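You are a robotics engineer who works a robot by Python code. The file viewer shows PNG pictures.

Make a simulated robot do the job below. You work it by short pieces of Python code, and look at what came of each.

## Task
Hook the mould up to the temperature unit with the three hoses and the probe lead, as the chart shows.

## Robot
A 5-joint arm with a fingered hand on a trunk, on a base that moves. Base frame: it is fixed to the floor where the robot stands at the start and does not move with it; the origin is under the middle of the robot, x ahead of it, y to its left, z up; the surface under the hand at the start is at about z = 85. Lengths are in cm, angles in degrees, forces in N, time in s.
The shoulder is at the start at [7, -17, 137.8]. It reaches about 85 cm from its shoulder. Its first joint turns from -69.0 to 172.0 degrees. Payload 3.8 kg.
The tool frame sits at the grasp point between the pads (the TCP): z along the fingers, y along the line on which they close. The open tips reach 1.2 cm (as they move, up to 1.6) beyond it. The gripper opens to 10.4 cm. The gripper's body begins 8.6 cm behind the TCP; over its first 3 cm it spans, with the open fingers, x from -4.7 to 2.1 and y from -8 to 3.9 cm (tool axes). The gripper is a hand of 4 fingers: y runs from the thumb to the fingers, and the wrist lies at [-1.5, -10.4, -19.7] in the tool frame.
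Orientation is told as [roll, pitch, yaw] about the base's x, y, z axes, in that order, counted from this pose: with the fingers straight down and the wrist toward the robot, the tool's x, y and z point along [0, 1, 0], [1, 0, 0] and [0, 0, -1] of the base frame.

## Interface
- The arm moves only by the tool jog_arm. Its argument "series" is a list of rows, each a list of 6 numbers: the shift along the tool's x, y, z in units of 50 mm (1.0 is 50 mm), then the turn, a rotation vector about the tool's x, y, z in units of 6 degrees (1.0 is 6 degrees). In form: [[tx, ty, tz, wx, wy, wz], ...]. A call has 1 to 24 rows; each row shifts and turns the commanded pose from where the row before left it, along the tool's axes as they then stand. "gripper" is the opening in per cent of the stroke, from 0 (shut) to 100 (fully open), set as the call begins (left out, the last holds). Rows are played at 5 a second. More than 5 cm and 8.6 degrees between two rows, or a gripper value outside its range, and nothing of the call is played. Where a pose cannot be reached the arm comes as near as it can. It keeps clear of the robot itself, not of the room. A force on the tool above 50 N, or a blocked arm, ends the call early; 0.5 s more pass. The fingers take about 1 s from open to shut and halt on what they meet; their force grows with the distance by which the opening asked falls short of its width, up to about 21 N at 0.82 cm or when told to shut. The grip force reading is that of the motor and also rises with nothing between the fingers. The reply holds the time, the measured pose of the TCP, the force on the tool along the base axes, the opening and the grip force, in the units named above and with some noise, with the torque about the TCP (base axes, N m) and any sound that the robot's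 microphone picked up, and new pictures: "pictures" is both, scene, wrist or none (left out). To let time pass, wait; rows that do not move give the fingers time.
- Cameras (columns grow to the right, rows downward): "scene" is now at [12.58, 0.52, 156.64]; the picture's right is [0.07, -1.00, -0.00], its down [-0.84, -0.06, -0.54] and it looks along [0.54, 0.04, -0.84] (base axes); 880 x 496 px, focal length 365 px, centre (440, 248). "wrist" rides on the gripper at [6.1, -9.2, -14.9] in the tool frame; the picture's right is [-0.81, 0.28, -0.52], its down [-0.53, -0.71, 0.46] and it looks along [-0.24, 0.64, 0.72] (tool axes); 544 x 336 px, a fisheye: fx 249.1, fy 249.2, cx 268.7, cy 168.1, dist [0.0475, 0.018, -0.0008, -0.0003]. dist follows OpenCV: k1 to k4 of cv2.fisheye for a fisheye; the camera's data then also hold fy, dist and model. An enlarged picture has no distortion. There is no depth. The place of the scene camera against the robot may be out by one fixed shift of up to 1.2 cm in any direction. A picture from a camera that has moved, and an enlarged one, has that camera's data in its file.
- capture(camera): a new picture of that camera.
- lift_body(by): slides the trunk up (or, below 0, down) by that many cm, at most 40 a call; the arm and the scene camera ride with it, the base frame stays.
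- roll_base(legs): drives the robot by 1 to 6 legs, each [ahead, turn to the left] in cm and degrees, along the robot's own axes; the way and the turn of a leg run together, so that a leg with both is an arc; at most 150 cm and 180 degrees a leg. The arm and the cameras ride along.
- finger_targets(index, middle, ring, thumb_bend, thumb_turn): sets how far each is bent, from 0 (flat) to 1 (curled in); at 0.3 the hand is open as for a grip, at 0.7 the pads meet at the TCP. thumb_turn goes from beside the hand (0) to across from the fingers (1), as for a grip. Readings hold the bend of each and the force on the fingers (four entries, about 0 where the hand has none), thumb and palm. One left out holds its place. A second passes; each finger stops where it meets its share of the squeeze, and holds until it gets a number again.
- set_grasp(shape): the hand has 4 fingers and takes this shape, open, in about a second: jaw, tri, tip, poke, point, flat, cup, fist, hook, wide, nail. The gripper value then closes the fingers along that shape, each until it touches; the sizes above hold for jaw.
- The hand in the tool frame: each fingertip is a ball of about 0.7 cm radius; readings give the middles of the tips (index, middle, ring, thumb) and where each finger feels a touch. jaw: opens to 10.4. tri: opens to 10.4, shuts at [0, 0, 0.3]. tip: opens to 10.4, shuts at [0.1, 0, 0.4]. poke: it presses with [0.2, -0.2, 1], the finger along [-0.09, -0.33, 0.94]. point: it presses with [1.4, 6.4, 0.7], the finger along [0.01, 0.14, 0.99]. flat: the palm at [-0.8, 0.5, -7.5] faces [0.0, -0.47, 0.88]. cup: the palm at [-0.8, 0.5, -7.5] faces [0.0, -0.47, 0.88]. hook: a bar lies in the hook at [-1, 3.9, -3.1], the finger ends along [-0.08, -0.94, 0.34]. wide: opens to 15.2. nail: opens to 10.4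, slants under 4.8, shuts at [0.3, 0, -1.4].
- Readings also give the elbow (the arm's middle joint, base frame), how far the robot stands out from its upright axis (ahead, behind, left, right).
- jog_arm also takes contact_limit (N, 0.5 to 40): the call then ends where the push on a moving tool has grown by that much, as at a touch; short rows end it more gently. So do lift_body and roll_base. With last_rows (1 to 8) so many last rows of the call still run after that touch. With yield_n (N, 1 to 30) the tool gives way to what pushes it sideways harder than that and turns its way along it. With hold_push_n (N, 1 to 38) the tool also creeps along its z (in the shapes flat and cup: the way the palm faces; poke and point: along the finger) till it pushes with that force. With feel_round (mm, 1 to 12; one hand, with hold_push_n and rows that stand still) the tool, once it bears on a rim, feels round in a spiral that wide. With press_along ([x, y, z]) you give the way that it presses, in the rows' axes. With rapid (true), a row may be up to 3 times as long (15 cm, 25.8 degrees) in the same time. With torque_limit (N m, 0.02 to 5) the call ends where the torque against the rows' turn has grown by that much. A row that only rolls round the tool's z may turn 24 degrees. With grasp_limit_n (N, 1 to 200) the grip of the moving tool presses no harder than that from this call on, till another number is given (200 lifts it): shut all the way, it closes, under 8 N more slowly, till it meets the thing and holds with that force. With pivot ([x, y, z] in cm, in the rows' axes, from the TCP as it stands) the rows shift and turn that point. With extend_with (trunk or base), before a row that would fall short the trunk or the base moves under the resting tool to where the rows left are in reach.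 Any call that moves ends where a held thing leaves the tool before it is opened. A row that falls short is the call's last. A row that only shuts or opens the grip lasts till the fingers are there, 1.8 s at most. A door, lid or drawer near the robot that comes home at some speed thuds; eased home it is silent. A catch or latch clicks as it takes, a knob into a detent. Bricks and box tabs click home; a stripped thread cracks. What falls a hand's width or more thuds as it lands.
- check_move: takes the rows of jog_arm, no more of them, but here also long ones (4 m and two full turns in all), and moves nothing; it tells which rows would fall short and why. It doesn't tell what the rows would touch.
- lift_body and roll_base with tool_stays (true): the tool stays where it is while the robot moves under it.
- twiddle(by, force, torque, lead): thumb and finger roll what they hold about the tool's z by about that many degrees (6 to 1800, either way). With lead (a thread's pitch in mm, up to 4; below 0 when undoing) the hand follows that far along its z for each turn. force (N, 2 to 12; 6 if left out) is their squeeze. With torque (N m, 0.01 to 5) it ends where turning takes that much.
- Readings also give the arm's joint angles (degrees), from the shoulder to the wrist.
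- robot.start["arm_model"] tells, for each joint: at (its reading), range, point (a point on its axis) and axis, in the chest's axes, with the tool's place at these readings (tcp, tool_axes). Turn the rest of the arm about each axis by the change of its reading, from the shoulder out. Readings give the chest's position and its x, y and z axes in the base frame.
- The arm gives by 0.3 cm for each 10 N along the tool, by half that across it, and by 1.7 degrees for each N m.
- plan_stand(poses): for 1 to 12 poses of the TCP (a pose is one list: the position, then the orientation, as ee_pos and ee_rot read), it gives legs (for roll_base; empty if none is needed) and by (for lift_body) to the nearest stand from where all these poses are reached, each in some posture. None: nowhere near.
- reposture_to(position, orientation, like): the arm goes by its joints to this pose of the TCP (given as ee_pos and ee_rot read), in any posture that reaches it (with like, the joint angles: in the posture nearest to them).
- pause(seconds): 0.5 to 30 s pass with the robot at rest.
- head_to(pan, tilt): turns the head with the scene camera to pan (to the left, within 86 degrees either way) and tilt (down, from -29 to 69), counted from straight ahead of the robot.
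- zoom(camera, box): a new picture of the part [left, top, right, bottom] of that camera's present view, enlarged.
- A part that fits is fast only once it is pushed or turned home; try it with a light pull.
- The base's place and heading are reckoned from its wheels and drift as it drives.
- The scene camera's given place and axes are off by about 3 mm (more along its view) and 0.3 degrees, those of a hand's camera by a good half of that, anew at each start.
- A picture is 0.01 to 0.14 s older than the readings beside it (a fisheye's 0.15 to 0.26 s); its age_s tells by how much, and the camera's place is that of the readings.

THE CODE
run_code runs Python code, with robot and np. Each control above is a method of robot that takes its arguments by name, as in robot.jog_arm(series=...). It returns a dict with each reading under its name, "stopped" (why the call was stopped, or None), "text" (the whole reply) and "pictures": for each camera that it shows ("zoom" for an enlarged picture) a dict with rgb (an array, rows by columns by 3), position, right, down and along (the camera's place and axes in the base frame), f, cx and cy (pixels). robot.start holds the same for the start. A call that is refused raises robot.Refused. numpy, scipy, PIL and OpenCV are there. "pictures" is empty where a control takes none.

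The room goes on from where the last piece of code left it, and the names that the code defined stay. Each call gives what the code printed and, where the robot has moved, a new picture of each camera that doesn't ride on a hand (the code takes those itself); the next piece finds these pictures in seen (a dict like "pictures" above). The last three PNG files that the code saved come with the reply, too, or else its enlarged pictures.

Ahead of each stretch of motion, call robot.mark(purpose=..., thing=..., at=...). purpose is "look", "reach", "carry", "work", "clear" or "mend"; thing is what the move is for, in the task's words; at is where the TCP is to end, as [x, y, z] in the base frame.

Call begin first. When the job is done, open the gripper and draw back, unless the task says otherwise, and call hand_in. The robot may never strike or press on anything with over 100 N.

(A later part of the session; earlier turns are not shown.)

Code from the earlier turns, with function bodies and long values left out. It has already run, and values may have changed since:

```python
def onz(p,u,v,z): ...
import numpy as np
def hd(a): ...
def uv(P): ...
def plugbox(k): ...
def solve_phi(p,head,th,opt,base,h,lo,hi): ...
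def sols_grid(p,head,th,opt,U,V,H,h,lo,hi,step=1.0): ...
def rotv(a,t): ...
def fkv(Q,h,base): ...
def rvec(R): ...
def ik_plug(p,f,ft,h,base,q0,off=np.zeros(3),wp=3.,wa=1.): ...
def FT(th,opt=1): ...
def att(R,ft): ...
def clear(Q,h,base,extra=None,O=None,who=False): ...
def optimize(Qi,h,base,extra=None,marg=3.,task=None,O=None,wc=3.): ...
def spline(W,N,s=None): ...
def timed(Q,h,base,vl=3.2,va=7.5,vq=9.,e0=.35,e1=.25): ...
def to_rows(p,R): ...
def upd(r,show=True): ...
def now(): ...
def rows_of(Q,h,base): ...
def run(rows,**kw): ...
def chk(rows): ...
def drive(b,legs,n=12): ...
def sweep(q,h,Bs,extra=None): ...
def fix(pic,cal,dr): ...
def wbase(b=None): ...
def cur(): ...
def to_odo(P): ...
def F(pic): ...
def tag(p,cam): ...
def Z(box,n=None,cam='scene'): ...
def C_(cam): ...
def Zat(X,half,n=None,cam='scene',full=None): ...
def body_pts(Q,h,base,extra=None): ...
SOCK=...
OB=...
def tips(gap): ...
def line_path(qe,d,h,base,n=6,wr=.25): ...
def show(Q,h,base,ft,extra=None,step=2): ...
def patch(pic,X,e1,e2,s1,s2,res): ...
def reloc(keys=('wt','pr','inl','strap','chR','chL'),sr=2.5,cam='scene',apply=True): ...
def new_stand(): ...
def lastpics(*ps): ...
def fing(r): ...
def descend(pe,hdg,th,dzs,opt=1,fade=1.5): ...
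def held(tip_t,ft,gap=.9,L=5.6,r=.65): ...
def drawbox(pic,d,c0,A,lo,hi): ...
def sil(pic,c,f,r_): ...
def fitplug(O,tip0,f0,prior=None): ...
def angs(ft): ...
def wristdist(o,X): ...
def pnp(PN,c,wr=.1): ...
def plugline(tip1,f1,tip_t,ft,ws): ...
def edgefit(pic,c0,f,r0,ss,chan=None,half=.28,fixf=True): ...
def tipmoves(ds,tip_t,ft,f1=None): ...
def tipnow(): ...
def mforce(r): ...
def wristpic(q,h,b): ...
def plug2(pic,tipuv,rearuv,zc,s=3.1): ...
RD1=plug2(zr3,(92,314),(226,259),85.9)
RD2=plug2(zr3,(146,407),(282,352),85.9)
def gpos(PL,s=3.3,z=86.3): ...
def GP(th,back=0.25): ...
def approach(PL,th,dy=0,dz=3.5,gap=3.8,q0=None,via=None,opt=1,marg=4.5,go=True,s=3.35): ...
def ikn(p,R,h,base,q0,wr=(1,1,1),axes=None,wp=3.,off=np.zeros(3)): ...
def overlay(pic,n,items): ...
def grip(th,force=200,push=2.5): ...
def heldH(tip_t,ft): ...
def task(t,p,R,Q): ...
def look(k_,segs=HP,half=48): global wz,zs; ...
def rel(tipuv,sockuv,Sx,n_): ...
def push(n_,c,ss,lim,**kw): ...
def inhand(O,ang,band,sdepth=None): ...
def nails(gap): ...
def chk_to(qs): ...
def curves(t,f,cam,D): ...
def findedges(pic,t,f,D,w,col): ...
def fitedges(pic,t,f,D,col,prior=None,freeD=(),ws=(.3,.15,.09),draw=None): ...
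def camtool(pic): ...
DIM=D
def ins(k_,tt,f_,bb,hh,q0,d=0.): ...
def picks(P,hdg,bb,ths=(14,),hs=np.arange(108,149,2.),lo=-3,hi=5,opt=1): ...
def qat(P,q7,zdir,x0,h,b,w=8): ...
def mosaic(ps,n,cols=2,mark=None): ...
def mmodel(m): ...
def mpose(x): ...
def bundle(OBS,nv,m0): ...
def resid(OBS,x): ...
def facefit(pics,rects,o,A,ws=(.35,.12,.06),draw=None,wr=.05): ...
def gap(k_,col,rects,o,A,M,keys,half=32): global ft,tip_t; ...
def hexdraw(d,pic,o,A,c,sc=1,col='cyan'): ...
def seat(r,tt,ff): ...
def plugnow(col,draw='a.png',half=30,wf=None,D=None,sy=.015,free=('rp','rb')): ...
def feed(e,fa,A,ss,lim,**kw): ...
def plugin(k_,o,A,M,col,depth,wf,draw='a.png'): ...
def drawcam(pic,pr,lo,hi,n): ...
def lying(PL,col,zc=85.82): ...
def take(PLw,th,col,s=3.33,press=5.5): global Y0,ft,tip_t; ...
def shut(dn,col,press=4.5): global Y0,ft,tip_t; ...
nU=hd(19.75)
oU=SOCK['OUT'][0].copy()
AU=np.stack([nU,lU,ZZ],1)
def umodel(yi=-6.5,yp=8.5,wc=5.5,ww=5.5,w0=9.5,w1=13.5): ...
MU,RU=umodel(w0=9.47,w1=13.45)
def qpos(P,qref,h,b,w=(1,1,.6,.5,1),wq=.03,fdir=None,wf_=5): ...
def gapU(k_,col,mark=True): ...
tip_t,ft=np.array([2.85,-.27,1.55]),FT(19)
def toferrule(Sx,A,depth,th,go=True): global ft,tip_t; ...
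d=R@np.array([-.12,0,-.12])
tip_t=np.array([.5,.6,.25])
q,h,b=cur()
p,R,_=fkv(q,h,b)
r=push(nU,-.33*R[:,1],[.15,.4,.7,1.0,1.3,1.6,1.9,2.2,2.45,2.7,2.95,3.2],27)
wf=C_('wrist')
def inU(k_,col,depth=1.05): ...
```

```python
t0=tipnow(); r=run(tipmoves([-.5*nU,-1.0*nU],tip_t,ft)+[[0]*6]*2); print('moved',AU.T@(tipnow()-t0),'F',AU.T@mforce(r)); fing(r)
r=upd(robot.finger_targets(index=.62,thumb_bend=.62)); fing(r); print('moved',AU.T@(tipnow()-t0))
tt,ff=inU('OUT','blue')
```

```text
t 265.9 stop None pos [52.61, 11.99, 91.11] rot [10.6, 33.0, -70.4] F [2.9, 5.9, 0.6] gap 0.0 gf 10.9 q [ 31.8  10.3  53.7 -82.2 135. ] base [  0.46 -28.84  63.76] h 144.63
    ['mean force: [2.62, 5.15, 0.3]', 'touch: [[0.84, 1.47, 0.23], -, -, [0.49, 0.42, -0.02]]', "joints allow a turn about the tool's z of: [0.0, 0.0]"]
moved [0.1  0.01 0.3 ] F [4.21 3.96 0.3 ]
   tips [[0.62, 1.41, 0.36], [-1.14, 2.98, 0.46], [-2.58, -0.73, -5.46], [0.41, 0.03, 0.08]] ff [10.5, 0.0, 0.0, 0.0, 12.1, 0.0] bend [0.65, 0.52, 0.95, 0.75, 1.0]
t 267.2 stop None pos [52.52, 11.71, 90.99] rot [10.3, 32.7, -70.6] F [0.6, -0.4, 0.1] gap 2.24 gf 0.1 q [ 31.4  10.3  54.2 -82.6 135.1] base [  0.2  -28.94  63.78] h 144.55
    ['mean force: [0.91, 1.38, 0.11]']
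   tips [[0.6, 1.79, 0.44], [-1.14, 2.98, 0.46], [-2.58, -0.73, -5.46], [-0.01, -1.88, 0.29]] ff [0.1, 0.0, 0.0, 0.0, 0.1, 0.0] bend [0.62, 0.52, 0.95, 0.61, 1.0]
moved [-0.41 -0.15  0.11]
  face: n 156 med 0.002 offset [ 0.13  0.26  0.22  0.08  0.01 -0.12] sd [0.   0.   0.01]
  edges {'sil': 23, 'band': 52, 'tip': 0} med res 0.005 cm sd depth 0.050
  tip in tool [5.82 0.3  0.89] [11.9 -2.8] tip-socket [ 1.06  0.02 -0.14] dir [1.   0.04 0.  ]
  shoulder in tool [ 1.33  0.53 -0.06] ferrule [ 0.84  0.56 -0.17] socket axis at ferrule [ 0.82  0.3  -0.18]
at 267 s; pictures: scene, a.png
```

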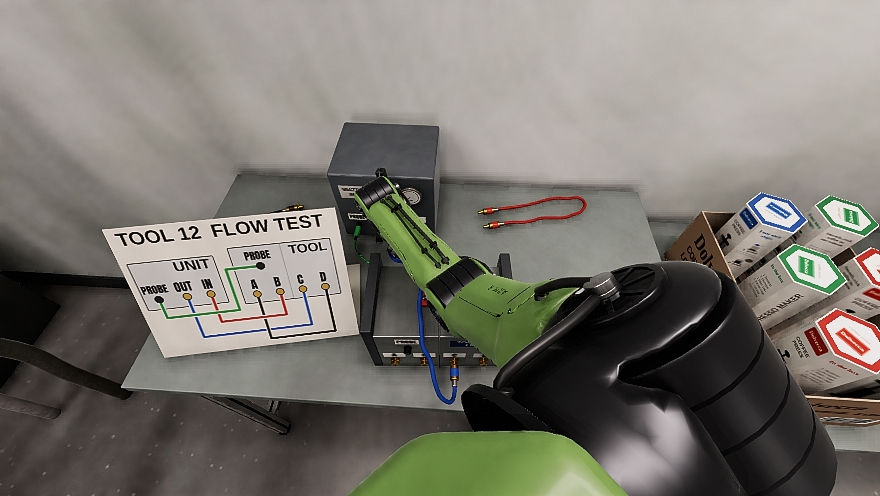

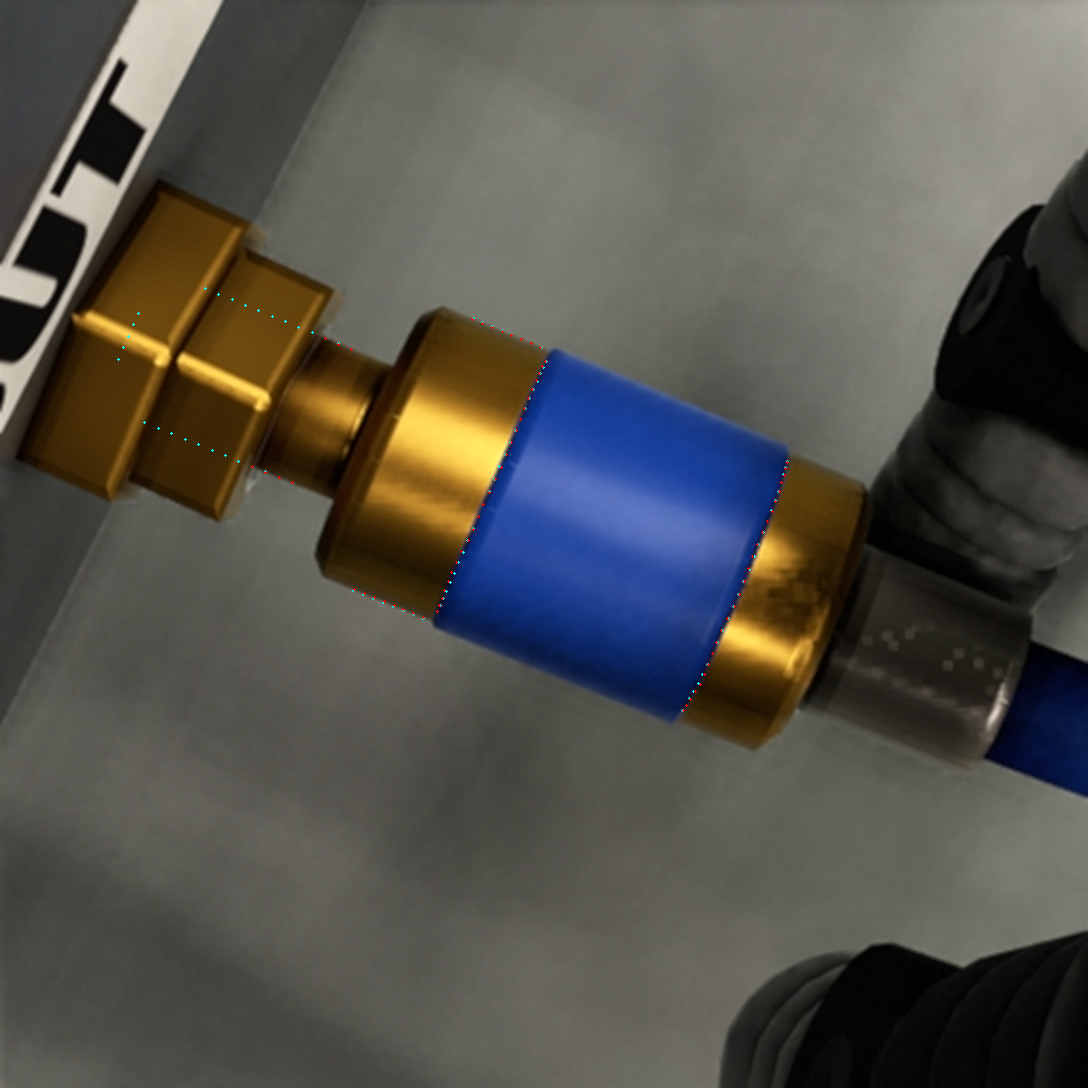

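```python
q,h,b=cur(); p,R,_=fkv(q,h,b); d=R@np.array([.2,.3,-.45]); tip_t=np.array([.5,0,.33])
r=run(tipmoves([d*.5,d],tip_t,ft))
r=upd(robot.finger_targets(index=.715,thumb_bend=.70)); fing(r); print(AU.T@np.array(r['force']))
r=upd(robot.pause(seconds=.5),False); print(AU.T@mforce(r)); tt,ff=inU('OUT','blue')
```

```text
t 268.0 stop None pos [52.71, 11.26, 91.27] rot [10.2, 32.2, -70.6] F [-0.3, 0.0, 0.2] gap 2.24 gf 0.0 q [ 31.   10.7  55.3 -83.6 134.9] base [  0.22 -28.92  63.78] h 144.55
    ["joints allow a turn about the tool's z of: [0.0, 0.0]"]
t 269.2 stop None pos [52.74, 11.27, 91.27] rot [10.2, 32.2, -70.6] F [0.7, 0.8, -0.6] gap 0.7 gf 5.6 q [ 31.1  10.7  55.2 -83.6 134.9] base [  0.21 -28.92  63.78] h 144.55
    ['mean force: [0.11, -0.1, 0.05]', 'touch: [[0.78, 0.75, 0.34], -, -, [0.0, -0.38, 0.15]]']
   tips [[0.67, 1.23, 0.48], [-1.14, 2.98, 0.46], [-2.58, -0.73, -5.46], [-0.01, -0.72, 0.3]] ff [6.3, 0.1, 0.1, 0.0, 5.6, 0.0] bend [0.64, 0.52, 0.95, 0.7, 1.0]
[ 0.93  0.52 -0.6 ]
[ 0.57  1.18 -0.33]
  face: n 158 med 0.003 offset [ 0.17  0.05  0.19  0.08 -0.09 -0.03] sd [0.   0.   0.01]
  edges {'sil': 23, 'band': 52, 'tip': 0} med res 0.004 cm sd depth 0.040
  tip in tool [5.6  0.07 1.33] [11.7 -3.6] tip-socket [ 1.07  0.02 -0.17] dir [1.   0.05 0.01]
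  shoulder in tool [1.1  0.35 0.4 ] ferrule [0.61 0.39 0.29] socket axis at ferrule [0.6  0.06 0.23]
at 270 s; pictures: scene, a.png
```

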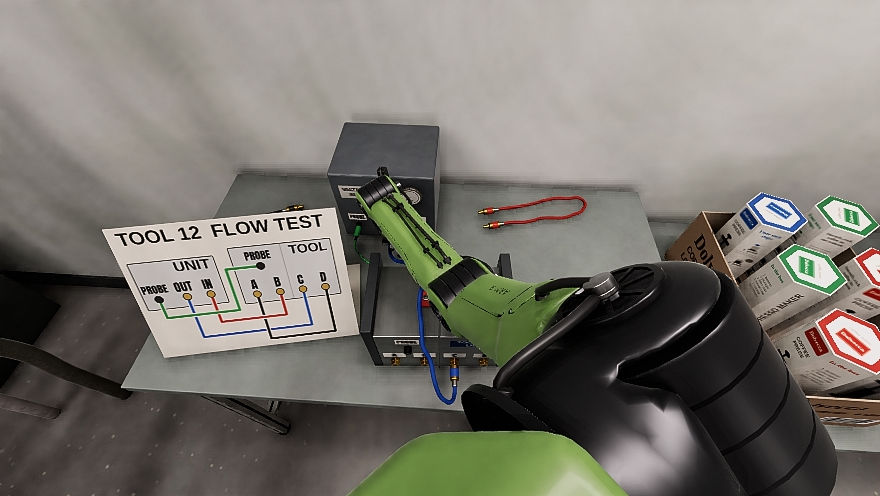

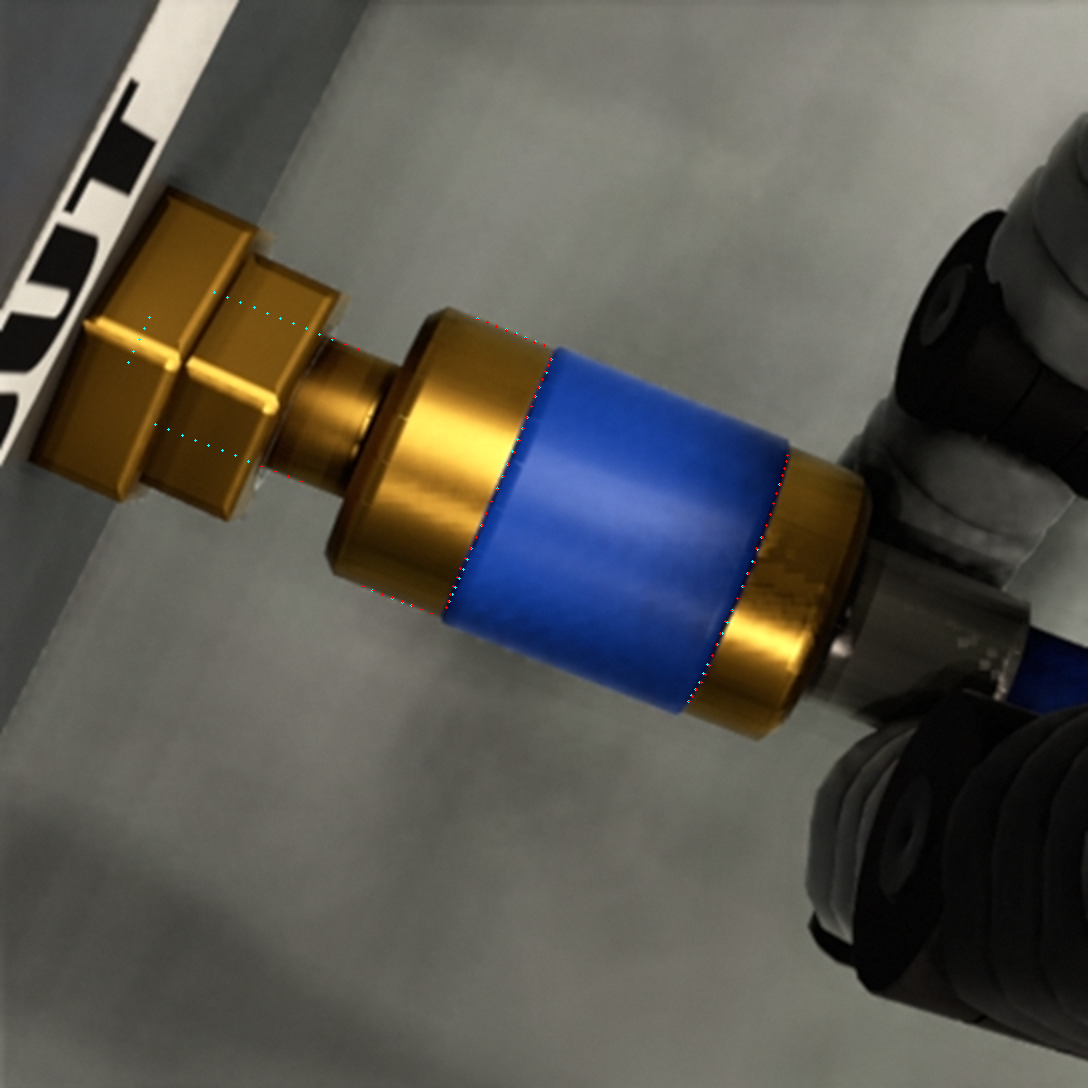

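```python
r=upd(robot.finger_targets(thumb_turn=.972)); fing(r)
def step(A,d,n=4,lim=None,hold=2):
    t0=tipnow(); ds=[A@np.array(d)*w for w in np.linspace(0,1,n+1)[1:]]
    kw={} if lim is None else dict(contact_limit=lim)
    r=run(tipmoves(ds,tip_t,ft)+[[0]*6]*hold,**kw); print('cmd',np.array(d),'moved',A.T@(tipnow()-t0),'F',A.T@mforce(r),'ff',r['finger forces'][0],r['finger forces'][4],r['fingertips'][0],r['fingertips'][3]); return r
r=step(AU,[1.25,.27,.18+.3],5); tt,ff=inU('OUT','blue')
```

```text
t 271.1 stop None pos [52.74, 11.26, 91.28] rot [10.2, 32.2, -70.6] F [-1.6, -1.4, -0.1] gap 0.67 gf 4.2 q [ 31.1  10.7  55.2 -83.7 134.9] base [  0.21 -28.92  63.78] h 144.55
    ['mean force: [-0.97, -0.16, 0.11]', 'touch: [[0.96, 0.69, 0.35], -, -, [0.71, -0.59, 0.3]]']
   tips [[0.72, 0.98, 0.51], [-1.14, 2.98, 0.46], [-2.58, -0.73, -5.46], [0.6, -1.13, 0.37]] ff [4.5, 0.0, 0.0, 0.0, 3.1, 0.1] bend [0.66, 0.52, 0.95, 0.68, 0.99]
t 272.6 stop None pos [52.89, 11.52, 91.5] rot [9.2, 31.7, -71.3] F [-14.7, -7.1, -4.4] gap 0.66 gf 12.0 q [ 33.5  10.8  51.4 -83.3 134.5] base [  0.06 -29.08  63.79] h 144.62
    ['mean force: [-14.06, -7.29, -3.97]', 'touch: [[0.73, 1.1, 0.56], -, -, [0.08, -0.07, 0.2]]', "joints allow a turn about the tool's z of: [0.0, 0.0]"]
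cmd [1.25 0.27 0.48] moved [0.39 0.1  0.17] F [-15.7   -2.11  -3.97] ff 17.2 5.3 [0.58, 1.38, 0.55] [0.07, -0.75, 0.29]
  face: n 145 med 0.003 offset [ 0.23 -0.03  0.18  0.    0.03 -0.13] sd [0.   0.   0.01]
  edges {'sil': 22, 'band': 52, 'tip': 0} med res 0.003 cm sd depth 0.041
  tip in tool [5.26 0.33 1.33] [13. -2.] tip-socket [ 1.07  0.02 -0.16] dir [ 1.    0.04 -0.04]
  shoulder in tool [0.78 0.49 0.29] ferrule [0.3  0.5  0.18] socket axis at ferrule [0.25 0.37 0.29]
at 273 s; pictures: scene, a.png
```

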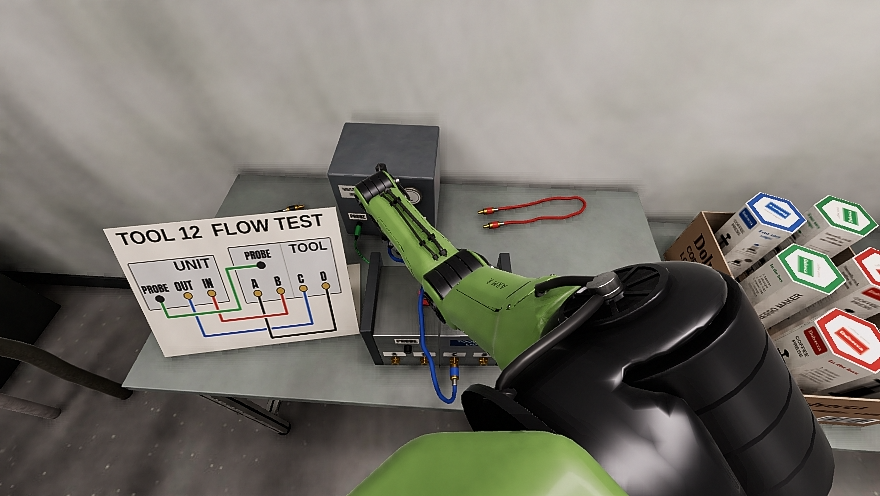

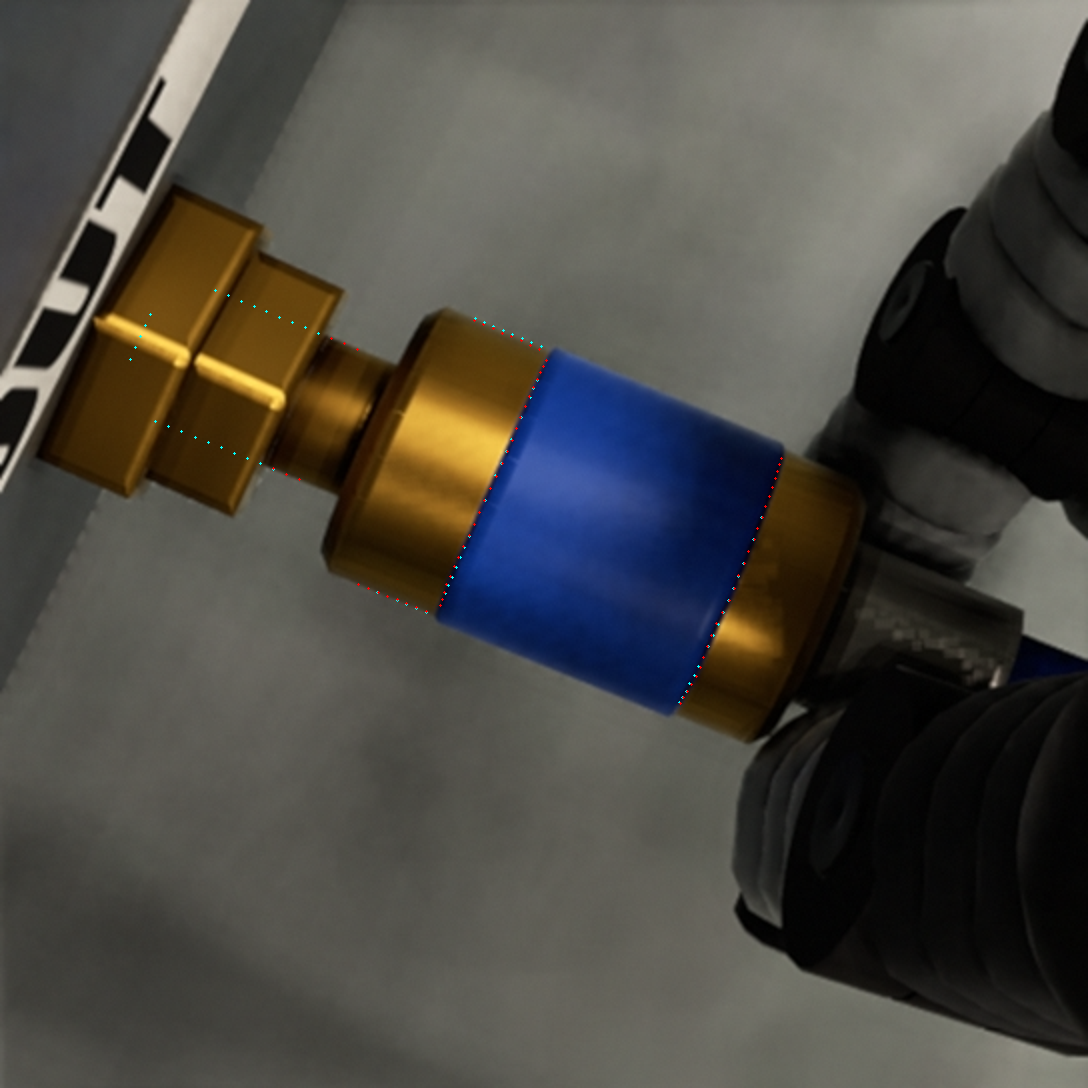

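```python
r=step(AU,[1.15,.1,.15],5); wf=C_('wrist'); wz=Zat(SOCK['OUT'][0]-2.5*nU,56,'b.png','wrist',wf)
```

```text
t 274.3 stop None pos [54.66, 12.31, 91.53] rot [9.8, 32.1, -70.9] F [-1.0, -4.2, -4.5] gap 1.32 gf 7.7 q [ 36.4  11.4  46.6 -80.7 133.7] base [  0.29 -28.97  63.76] h 144.49
    ['mean force: [-1.77, -4.74, -5.0]', 'touch: [[0.83, 1.44, 0.64], -, -, [1.32, -0.31, 0.38]]', "joints allow a turn about the tool's z of: [0.0, 0.0]"]
cmd [1.15 0.1  0.15] moved [1.84 0.13 0.2 ] F [-3.27 -3.86 -5.  ] ff 10.4 4.9 [0.72, 1.76, 0.66] [1.3, -0.94, 0.24]
at 274 s; pictures: scene, b.png
```

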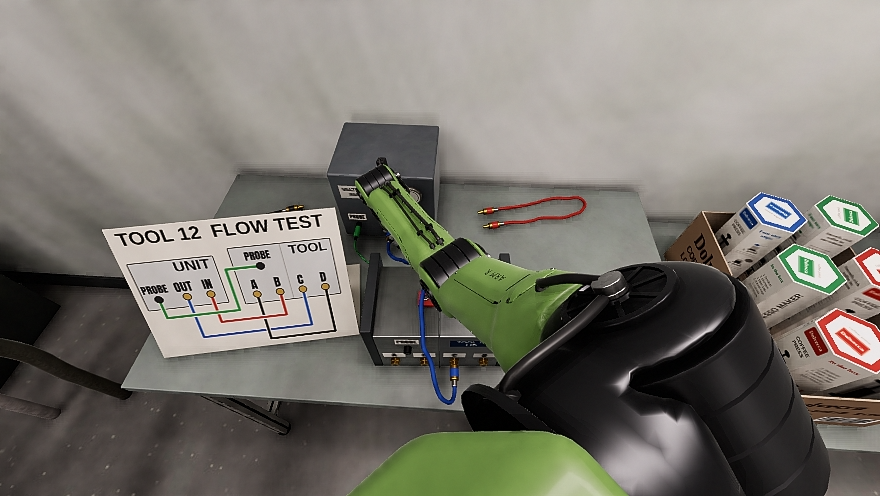

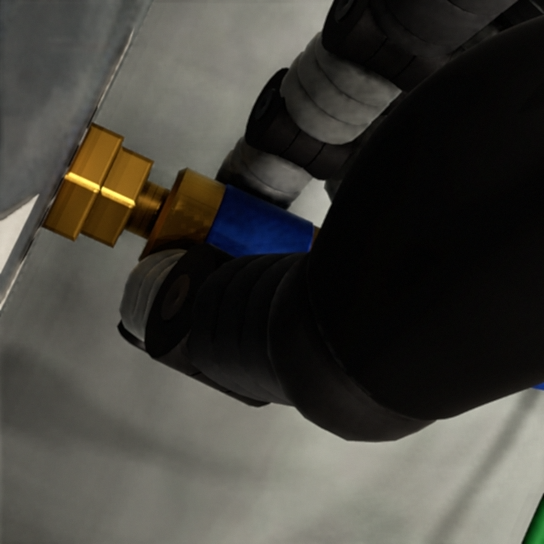

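```python
r=upd(robot.finger_targets(index=.585,thumb_bend=.585,thumb_turn=.985)); fing(r)
wf=C_('wrist'); ps=[Zat(oU+AU@(MU[k]+[1.2,0,2.3]),38,None,'wrist',wf) for k in ('UP','OUT','IN')]+[Zat(oU+AU@[1.2,2.5,10.5],70,None,'wrist',wf)]
q,h,b=cur(); p,R,_=fkv(q,h,b); PIN=np.array([.55,.35,.25]); tip_t=PIN.copy(); ft=FT(12)
dc=camtool(wf)[0]-p; P1=oU+AU@(np.array([.17,.05,.19])+[1.05-5.15,0,0])-dc; d=AU.T@(P1-tipnow()); print(d)
r=run(tipmoves([AU@(d*[w,w*w,w*w]) for w in (.15,.45,.8,1)],tip_t,ft,nU)+[[0]*6]*3); tt,ff=inU('OUT','blue')
```

```text
t 275.5 stop None pos [54.75, 12.52, 91.93] rot [10.2, 32.2, -70.5] F [-1.0, 0.1, 0.3] gap 3.33 gf 0.1 q [ 36.4  11.5  47.1 -80.7 133.6] base [  0.3  -28.96  63.78] h 144.49
    ['mean force: [-0.41, -0.83, -1.29]']
   tips [[0.61, 2.41, 0.42], [-1.14, 2.98, 0.46], [-2.58, -0.73, -5.46], [0.35, -2.37, 0.29]] ff [0.0, 0.0, 0.0, 0.0, 0.1, 0.0] bend [0.56, 0.52, 0.95, 0.57, 1.0]
[-2.32 -0.29 -0.66]
t 277.0 stop None pos [52.78, 11.32, 91.16] rot [11.7, 33.2, -69.8] F [0.0, 0.6, 0.3] gap 3.13 gf 0.0 q [ 30.1  10.7  56.5 -82.4 135.3] base [  0.3  -28.96  63.78] h 144.49
    ['mean force: [-0.16, 0.02, 0.12]', "joints allow a turn about the tool's z of: [0.0, 0.0]"]
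  face: n 157 med 0.003 offset [ 0.07  0.1   0.09  0.05  0.04 -0.1 ] sd [0.   0.   0.01]
  edges {'sil': 20, 'band': 52, 'tip': 0} med res 0.005 cm sd depth 0.037
  tip in tool [5.59 0.26 1.35] [13.8  0.4] tip-socket [ 1.15  0.01 -0.15] dir [ 1.    0.01 -0.03]
  shoulder in tool [1.12 0.23 0.26] ferrule [0.63 0.22 0.14] socket axis at ferrule [0.52 0.19 0.16]
at 277 s; pictures: scene, a.png
```

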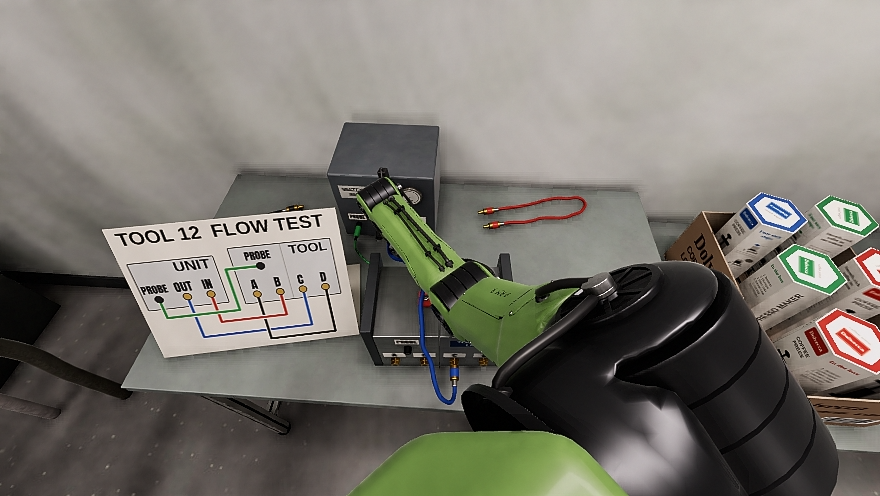

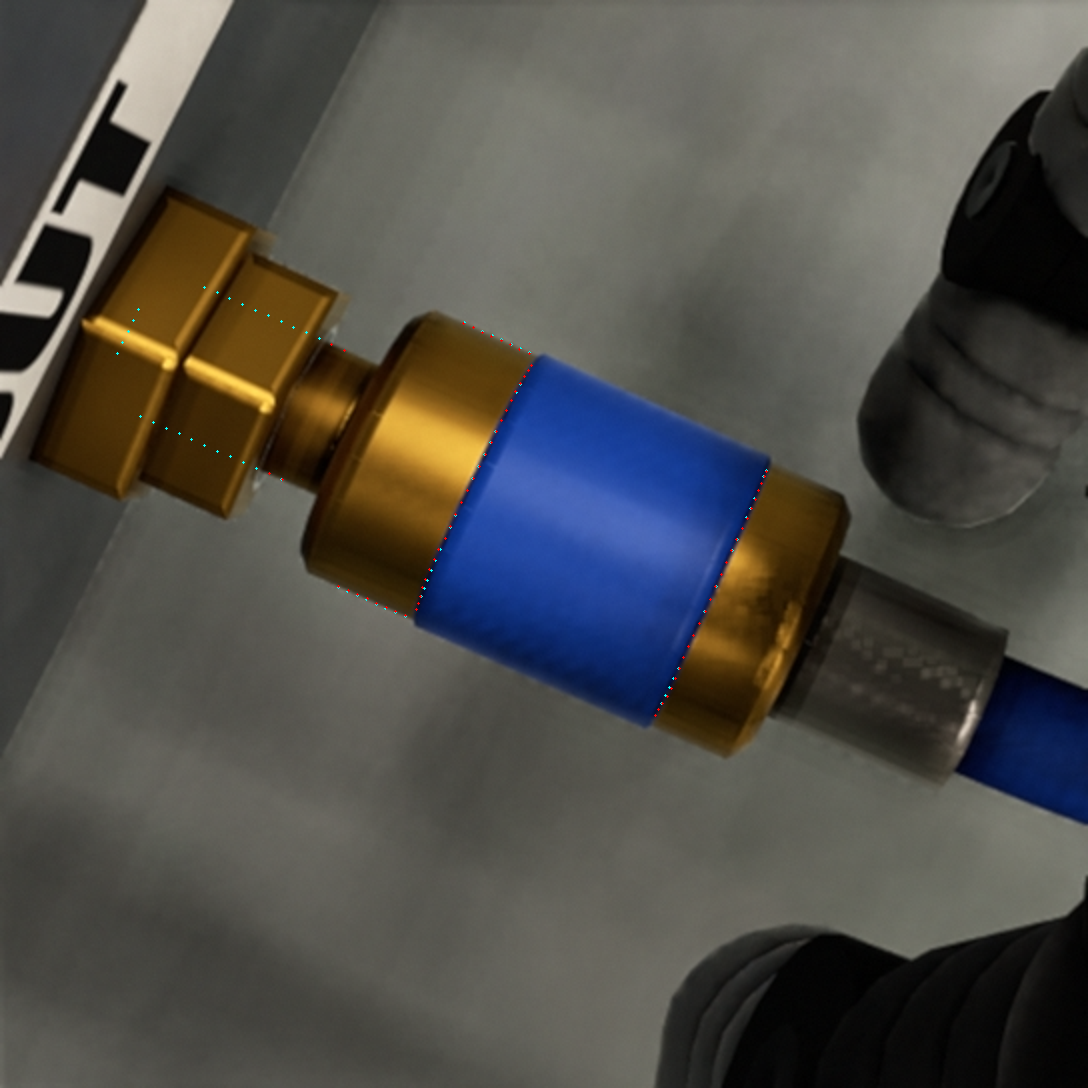

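```python
q,h,b=cur(); p,R,_=fkv(q,h,b); r=run(tipmoves([R@np.array([0,-.08,-.14])],tip_t,ft))
r=upd(robot.finger_targets(index=.84,thumb_bend=.775,thumb_turn=.975)); fing(r); print(AU.T@np.array(r['force']))
r=step(AU,[1.05,.12,.22],5); tt,ff=inU('OUT','blue',1.15)
```

```text
t 277.5 stop None pos [52.74, 11.36, 91.37] rot [11.7, 33.1, -69.8] F [0.4, 0.1, -0.4] gap 3.13 gf 0.1 q [ 30.   10.7  57.  -82.9 135.3] base [  0.3  -28.96  63.78] h 144.49
    ["joints allow a turn about the tool's z of: [0.0, 0.0]"]
t 278.7 stop None pos [52.6, 11.45, 91.51] rot [11.7, 33.2, -69.9] F [-1.4, 2.3, 0.3] gap 0.6 gf 11.4 q [ 30.1  10.6  57.  -82.9 135.3] base [  0.2  -29.01  63.79] h 144.53
    ['mean force: [-0.93, 0.77, -0.16]', 'touch: [[0.74, 1.16, 0.24], -, -, [0.3, 0.1, 0.19]]']
   tips [[0.69, 1.66, 0.31], [-1.14, 2.98, 0.46], [-2.58, -0.73, -5.46], [0.32, -0.48, 0.16]] ff [11.3, 0.0, 0.0, 0.0, 11.8, 0.0] bend [0.64, 0.52, 0.95, 0.72, 1.0]
[-0.54  2.64  0.3 ]
t 280.2 stop None pos [52.88, 11.53, 91.51] rot [11.1, 32.9, -70.2] F [-12.0, -3.1, 0.3] gap 0.6 gf 14.3 q [ 31.7  10.8  54.1 -82.3 135. ] base [  0.08 -29.05  63.79] h 144.51
    ['mean force: [-12.39, -3.71, -0.17]', 'touch: [[0.63, 1.33, 0.31], -, -, [0.11, 0.12, 0.17]]', "joints allow a turn about the tool's z of: [0.0, 0.0]"]
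cmd [1.05 0.12 0.22] moved [ 0.39 -0.06 -0.13] F [-12.91   0.7   -0.17] ff 15.5 12.0 [0.57, 1.61, 0.32] [0.07, -0.39, 0.21]
  face: n 161 med 0.003 offset [ 0.11  0.01  0.18 -0.04  0.07 -0.15] sd [0.   0.   0.01]
  edges {'sil': 21, 'band': 52, 'tip': 0} med res 0.004 cm sd depth 0.040
  tip in tool [5.32 0.46 1.4 ] [12.8 -3.7] tip-socket [ 1.14  0.03 -0.15] dir [1.   0.06 0.01]
  shoulder in tool [0.84 0.76 0.38] ferrule [0.36 0.79 0.27] socket axis at ferrule [0.36 0.44 0.26]
at 280 s; pictures: scene, a.png
```

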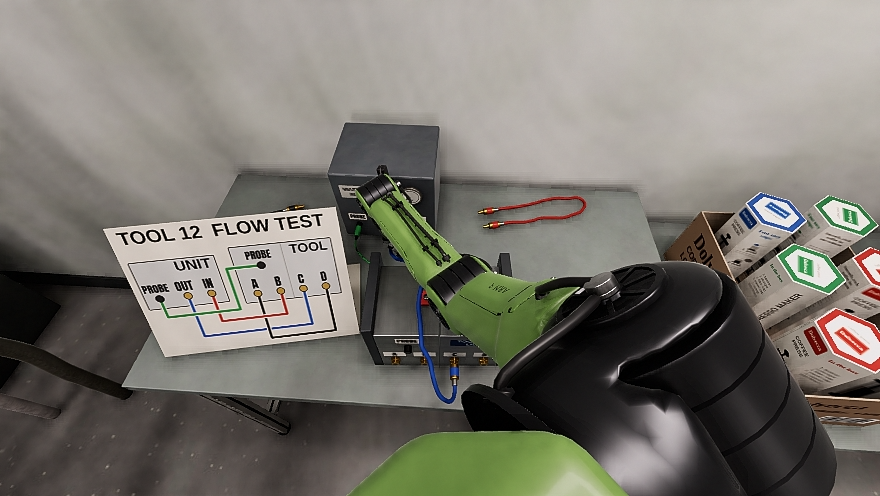

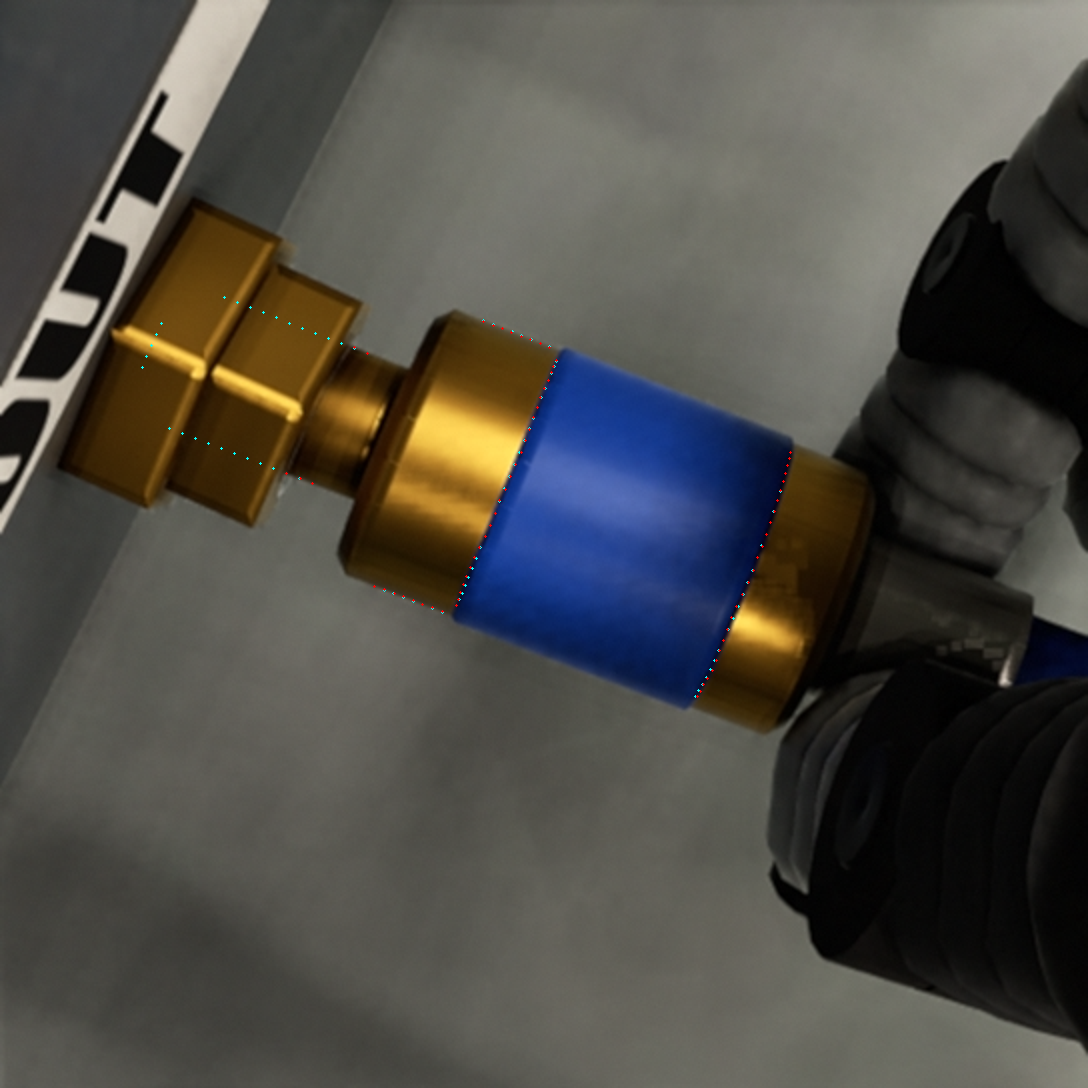

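```python
r=upd(robot.finger_targets(thumb_turn=.945)); fing(r); print(AU.T@np.array(r['force']))
r=step(AU,[1.25,.35,.42],6,lim=24); wf=C_('wrist'); wz=Zat(SOCK['OUT'][0]-2.5*nU,56,'b.png','wrist',wf)
```

```text
t 281.1 stop None pos [52.83, 11.52, 91.55] rot [11.2, 32.7, -70.0] F [-13.8, -3.4, -0.7] gap 0.53 gf 14.3 q [ 31.6  10.8  54.3 -82.4 134.8] base [  0.05 -29.07  63.78] h 144.51
    ['mean force: [-12.95, -3.47, -0.32]', 'touch: [[0.68, 1.32, 0.29], -, -, [0.56, -0.02, 0.31]]']
   tips [[0.57, 1.61, 0.32], [-1.14, 2.98, 0.46], [-2.58, -0.73, -5.46], [0.5, -0.43, 0.2]] ff [13.7, 0.0, 0.0, 0.1, 15.6, 0.0] bend [0.64, 0.52, 0.95, 0.73, 1.0]
[-14.14   1.46  -0.7 ]
t 282.9 stop None pos [53.37, 12.1, 91.73] rot [10.5, 32.4, -70.4] F [-24.8, -8.8, -3.1] gap 0.49 gf 18.5 q [ 34.2  10.8  50.1 -81.5 134.3] base [ -0.08 -29.21  63.79] h 144.56
    ['mean force: [-23.68, -8.54, -3.1]', 'touch: [[0.69, 1.41, 0.3], -, -, [0.86, 0.08, 0.18]]', "joints allow a turn about the tool's z of: [0.0, 0.0]", 'heard: snap']
cmd [1.25 0.35 0.42] moved [0.48 0.32 0.14] F [-25.17  -0.04  -3.1 ] ff 19.3 17.7 [0.48, 1.8, 0.34] [0.54, -0.2, 0.14]
at 283 s; pictures: scene, b.png
```

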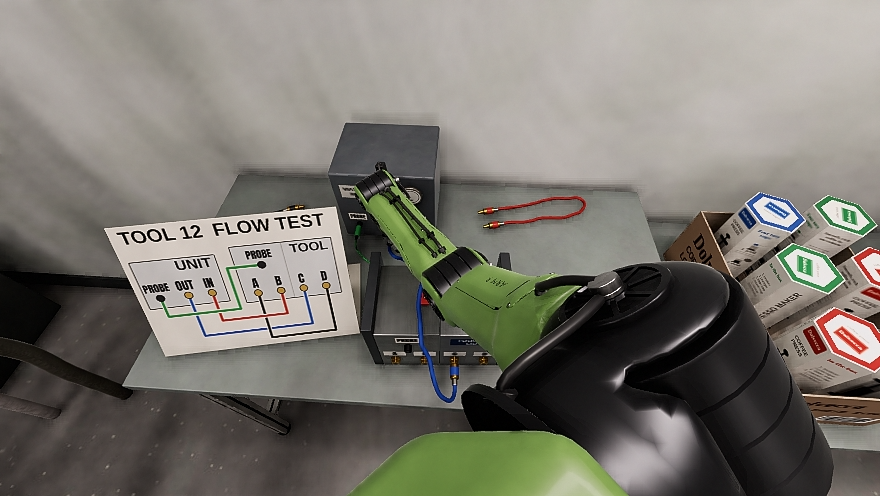

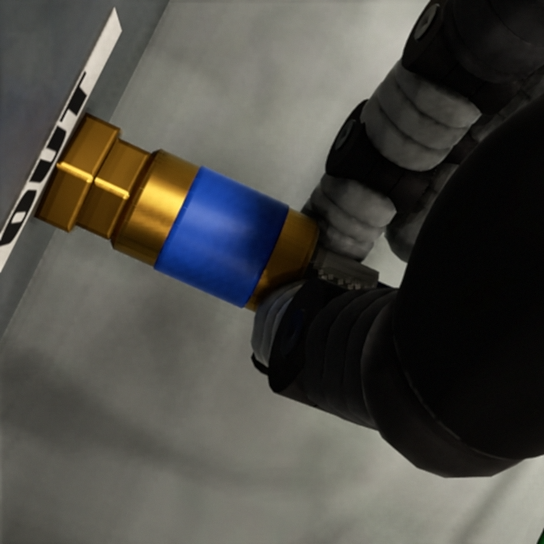

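```python
r=step(AU,[-1.9,-.1,-.5],4); wf=C_('wrist'); wz=Zat(SOCK['OUT'][0]-2.5*nU,56,'b.png','wrist',wf)
```

```text
t 284.4 stop None pos [52.83, 11.88, 91.53] rot [11.7, 33.3, -69.3] F [-6.5, 1.6, 0.2] gap 0.5 gf 13.5 q [ 31.   10.6  55.5 -82.2 134.8] base [  0.23 -29.03  63.78] h 144.57
    ['mean force: [-4.9, 1.93, 0.32]', 'touch: [[0.63, 1.24, 0.38], -, -, [1.33, -0.05, 0.26]]', "joints allow a turn about the tool's z of: [0.0, 0.0]"]
cmd [-1.9 -0.1 -0.5] moved [-0.43 -0.05  0.04] F [-3.96  3.47  0.32] ff 9.0 17.2 [0.71, 1.68, 0.35] [1.14, -0.25, 0.1]
at 284 s; pictures: scene, b.png
```

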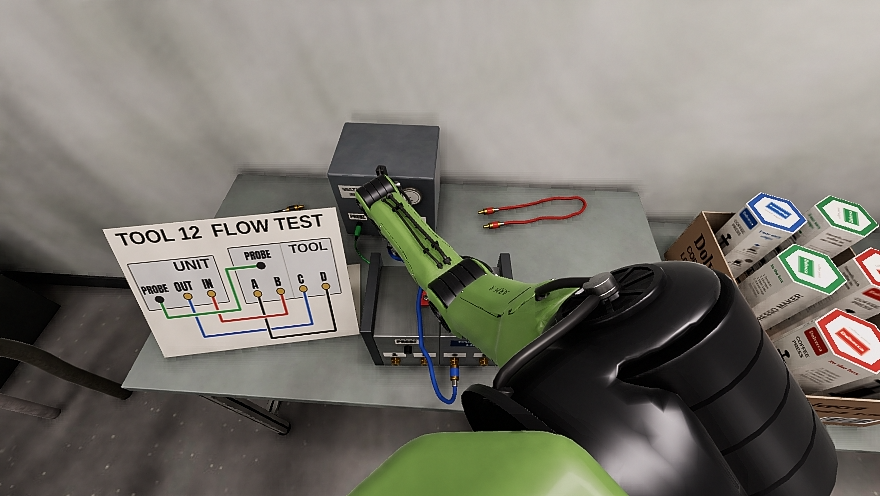

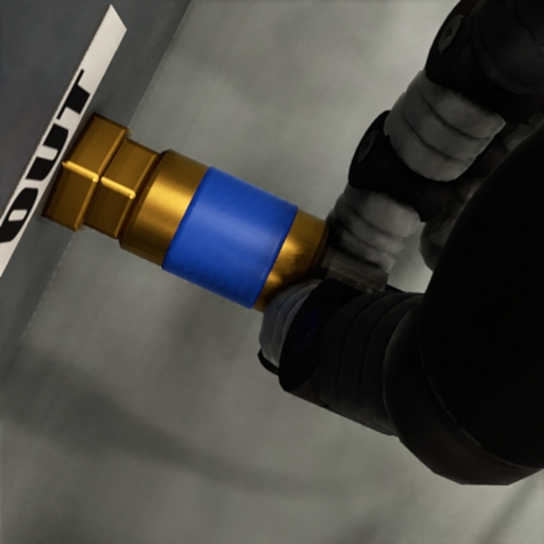

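```python
sf=C_('scene'); zr=Z([470,172,600,245],'a.png')
I=np.asarray(zr['rgb']).astype(float); m=(I[...,0]>1.8*I[...,1])&(I[...,0]>60)
from scipy import ndimage as ndi
lab,nl=ndi.label(m); sz=ndi.sum(m,lab,range(1,nl+1)); big=lab==(np.argmax(sz)+1); ys,xs=np.nonzero(big)
Pw=np.array([onz(F(zr),x+.5,y+.5,85.4) for x,y in zip(xs[::5],ys[::5])])[:,:2]
def trace(Pw,start,step=1.2):
    pts=[Pw[np.linalg.norm(Pw-start,axis=1)<.5].mean(0)]; d=None
    for _ in range(200):
        r_=np.linalg.norm(Pw-pts[-1],axis=1); s=(r_>step-.2)&(r_<step+.2)
        if d is not None: s&=((Pw-pts[-1])@d>.4*step)
        if s.sum()<3: break
        c=Pw[s].mean(0); d=(c-pts[-1])/np.linalg.norm(c-pts[-1]); pts.append(c)
    e=Pw[np.linalg.norm(Pw-pts[-1],axis=1)<step+.3]; pts.append(pts[-1]+d*((e-pts[-1])@d).max()); return np.array(pts)
st=Pw[np.linalg.norm(Pw-(RD2[0]-5.8*hd(RD2[1]))[:2],axis=1).argmin()]; T_=trace(Pw,st); print(T_[[0,-1]],RD2[0]-5.8*hd(RD2[1]),RD1[0]-5.8*hd(RD1[1]),np.linalg.norm(np.diff(T_,axis=0),axis=1).sum()); print(T_[::4].round(1))
```

```text
[[ 74.6  -13.05]
 [ 78.97  -9.67]] [ 74.11 -12.83  85.9 ] [78.42 -9.76 85.9 ] 53.53717822297077
[[ 74.6 -13.1]
 [ 77.  -17. ]
 [ 79.8 -20.7]
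 [ 82.1 -24.8]
 [ 84.4 -28.8]
 [ 88.  -31.6]
 [ 92.2 -30.8]
 [ 90.8 -26.6]
 [ 88.7 -22.4]
 [ 85.6 -18.9]
 [ 82.7 -15.3]
 [ 80.1 -11.4]]
at 284 s; pictures: a.png
```

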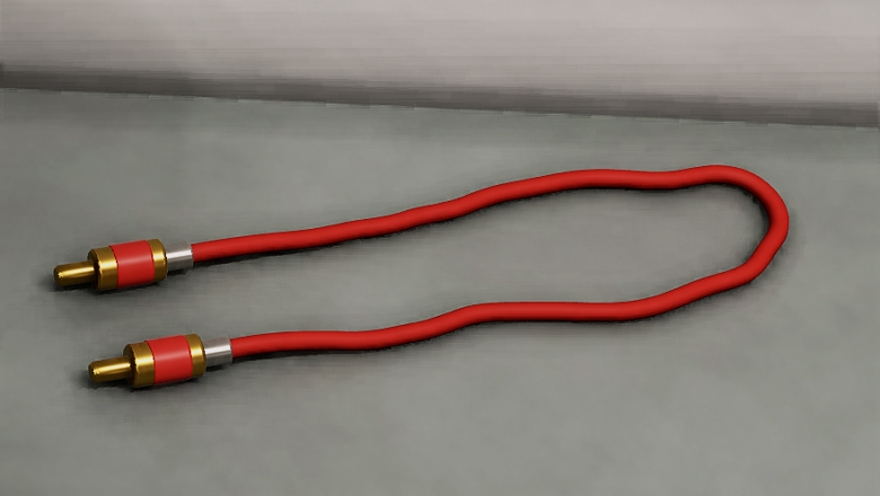

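```python
OB['pOUT']=plugbox('OUT'); q,h,b=cur()
t,f,_=fitedges(Zat(RD2[0]-2.9*hd(RD2[1]),12,None,'scene',sf),RD2[0],hd(RD2[1]),DIM,'red',ws=(.6,.3,.15,.1),prior=lambda t,f:[(t[2]-85.8)/.002,f[2]/.001]); print(t,np.degrees(np.arctan2(f[1],f[0])))
for nm_,PLx in (('RD2',RD2),('RD1',RD1)):
  pgx=gpos(PLx,3.3,86.2)
  for s_ in (0,4):
    for tn in (0,-10,-20,-30,-40,-50):
        bb=drive(b,[[s_,tn]])[-1]; print(nm_,s_,tn,uv(bb).round(0),[(hh,round(x['phi']),x['q'].round(0).astype(int).tolist()) for hh in (116,122,128,134,140) for x in solve_phi(pgx,PLx[1],3,1,bb,hh,-4,6) if x['marg']>3])
```

```text
edges {'sil': 37, 'band': 52, 'tip': 3} med res 0.005 cm sd depth 0.003
[70.84 -8.04 85.8 ] 125.3417910021915
RD2 0 0 [-10. -27.] []
RD2 0 -10 [-10. -27.] []
RD2 0 -20 [-10. -27.] []
RD2 0 -30 [-10. -27.] []
RD2 0 -40 [-10. -27.] []
RD2 0 -50 [-10. -27.] []
RD2 4 0 [ -7. -24.] []
RD2 4 -10 [ -7. -25.] []
RD2 4 -20 [ -7. -25.] []
RD2 4 -30 [ -7. -25.] []
RD2 4 -40 [ -7. -26.] []
RD2 4 -50 [ -7. -26.] []
RD1 0 0 [-10. -27.] []
RD1 0 -10 [-10. -27.] []
RD1 0 -20 [-10. -27.] []
RD1 0 -30 [-10. -27.] []
RD1 0 -40 [-10. -27.] []
RD1 0 -50 [-10. -27.] []
RD1 4 0 [ -7. -24.] []
RD1 4 -10 [ -7. -25.] [(116, -3, [-60, 134, 77, 1, 150])]
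RD1 4 -20 [ -7. -25.] []
RD1 4 -30 [ -7. -25.] []
RD1 4 -40 [ -7. -26.] []
RD1 4 -50 [ -7. -26.] []
at 284 s; pictures: 745_zoom.png
```

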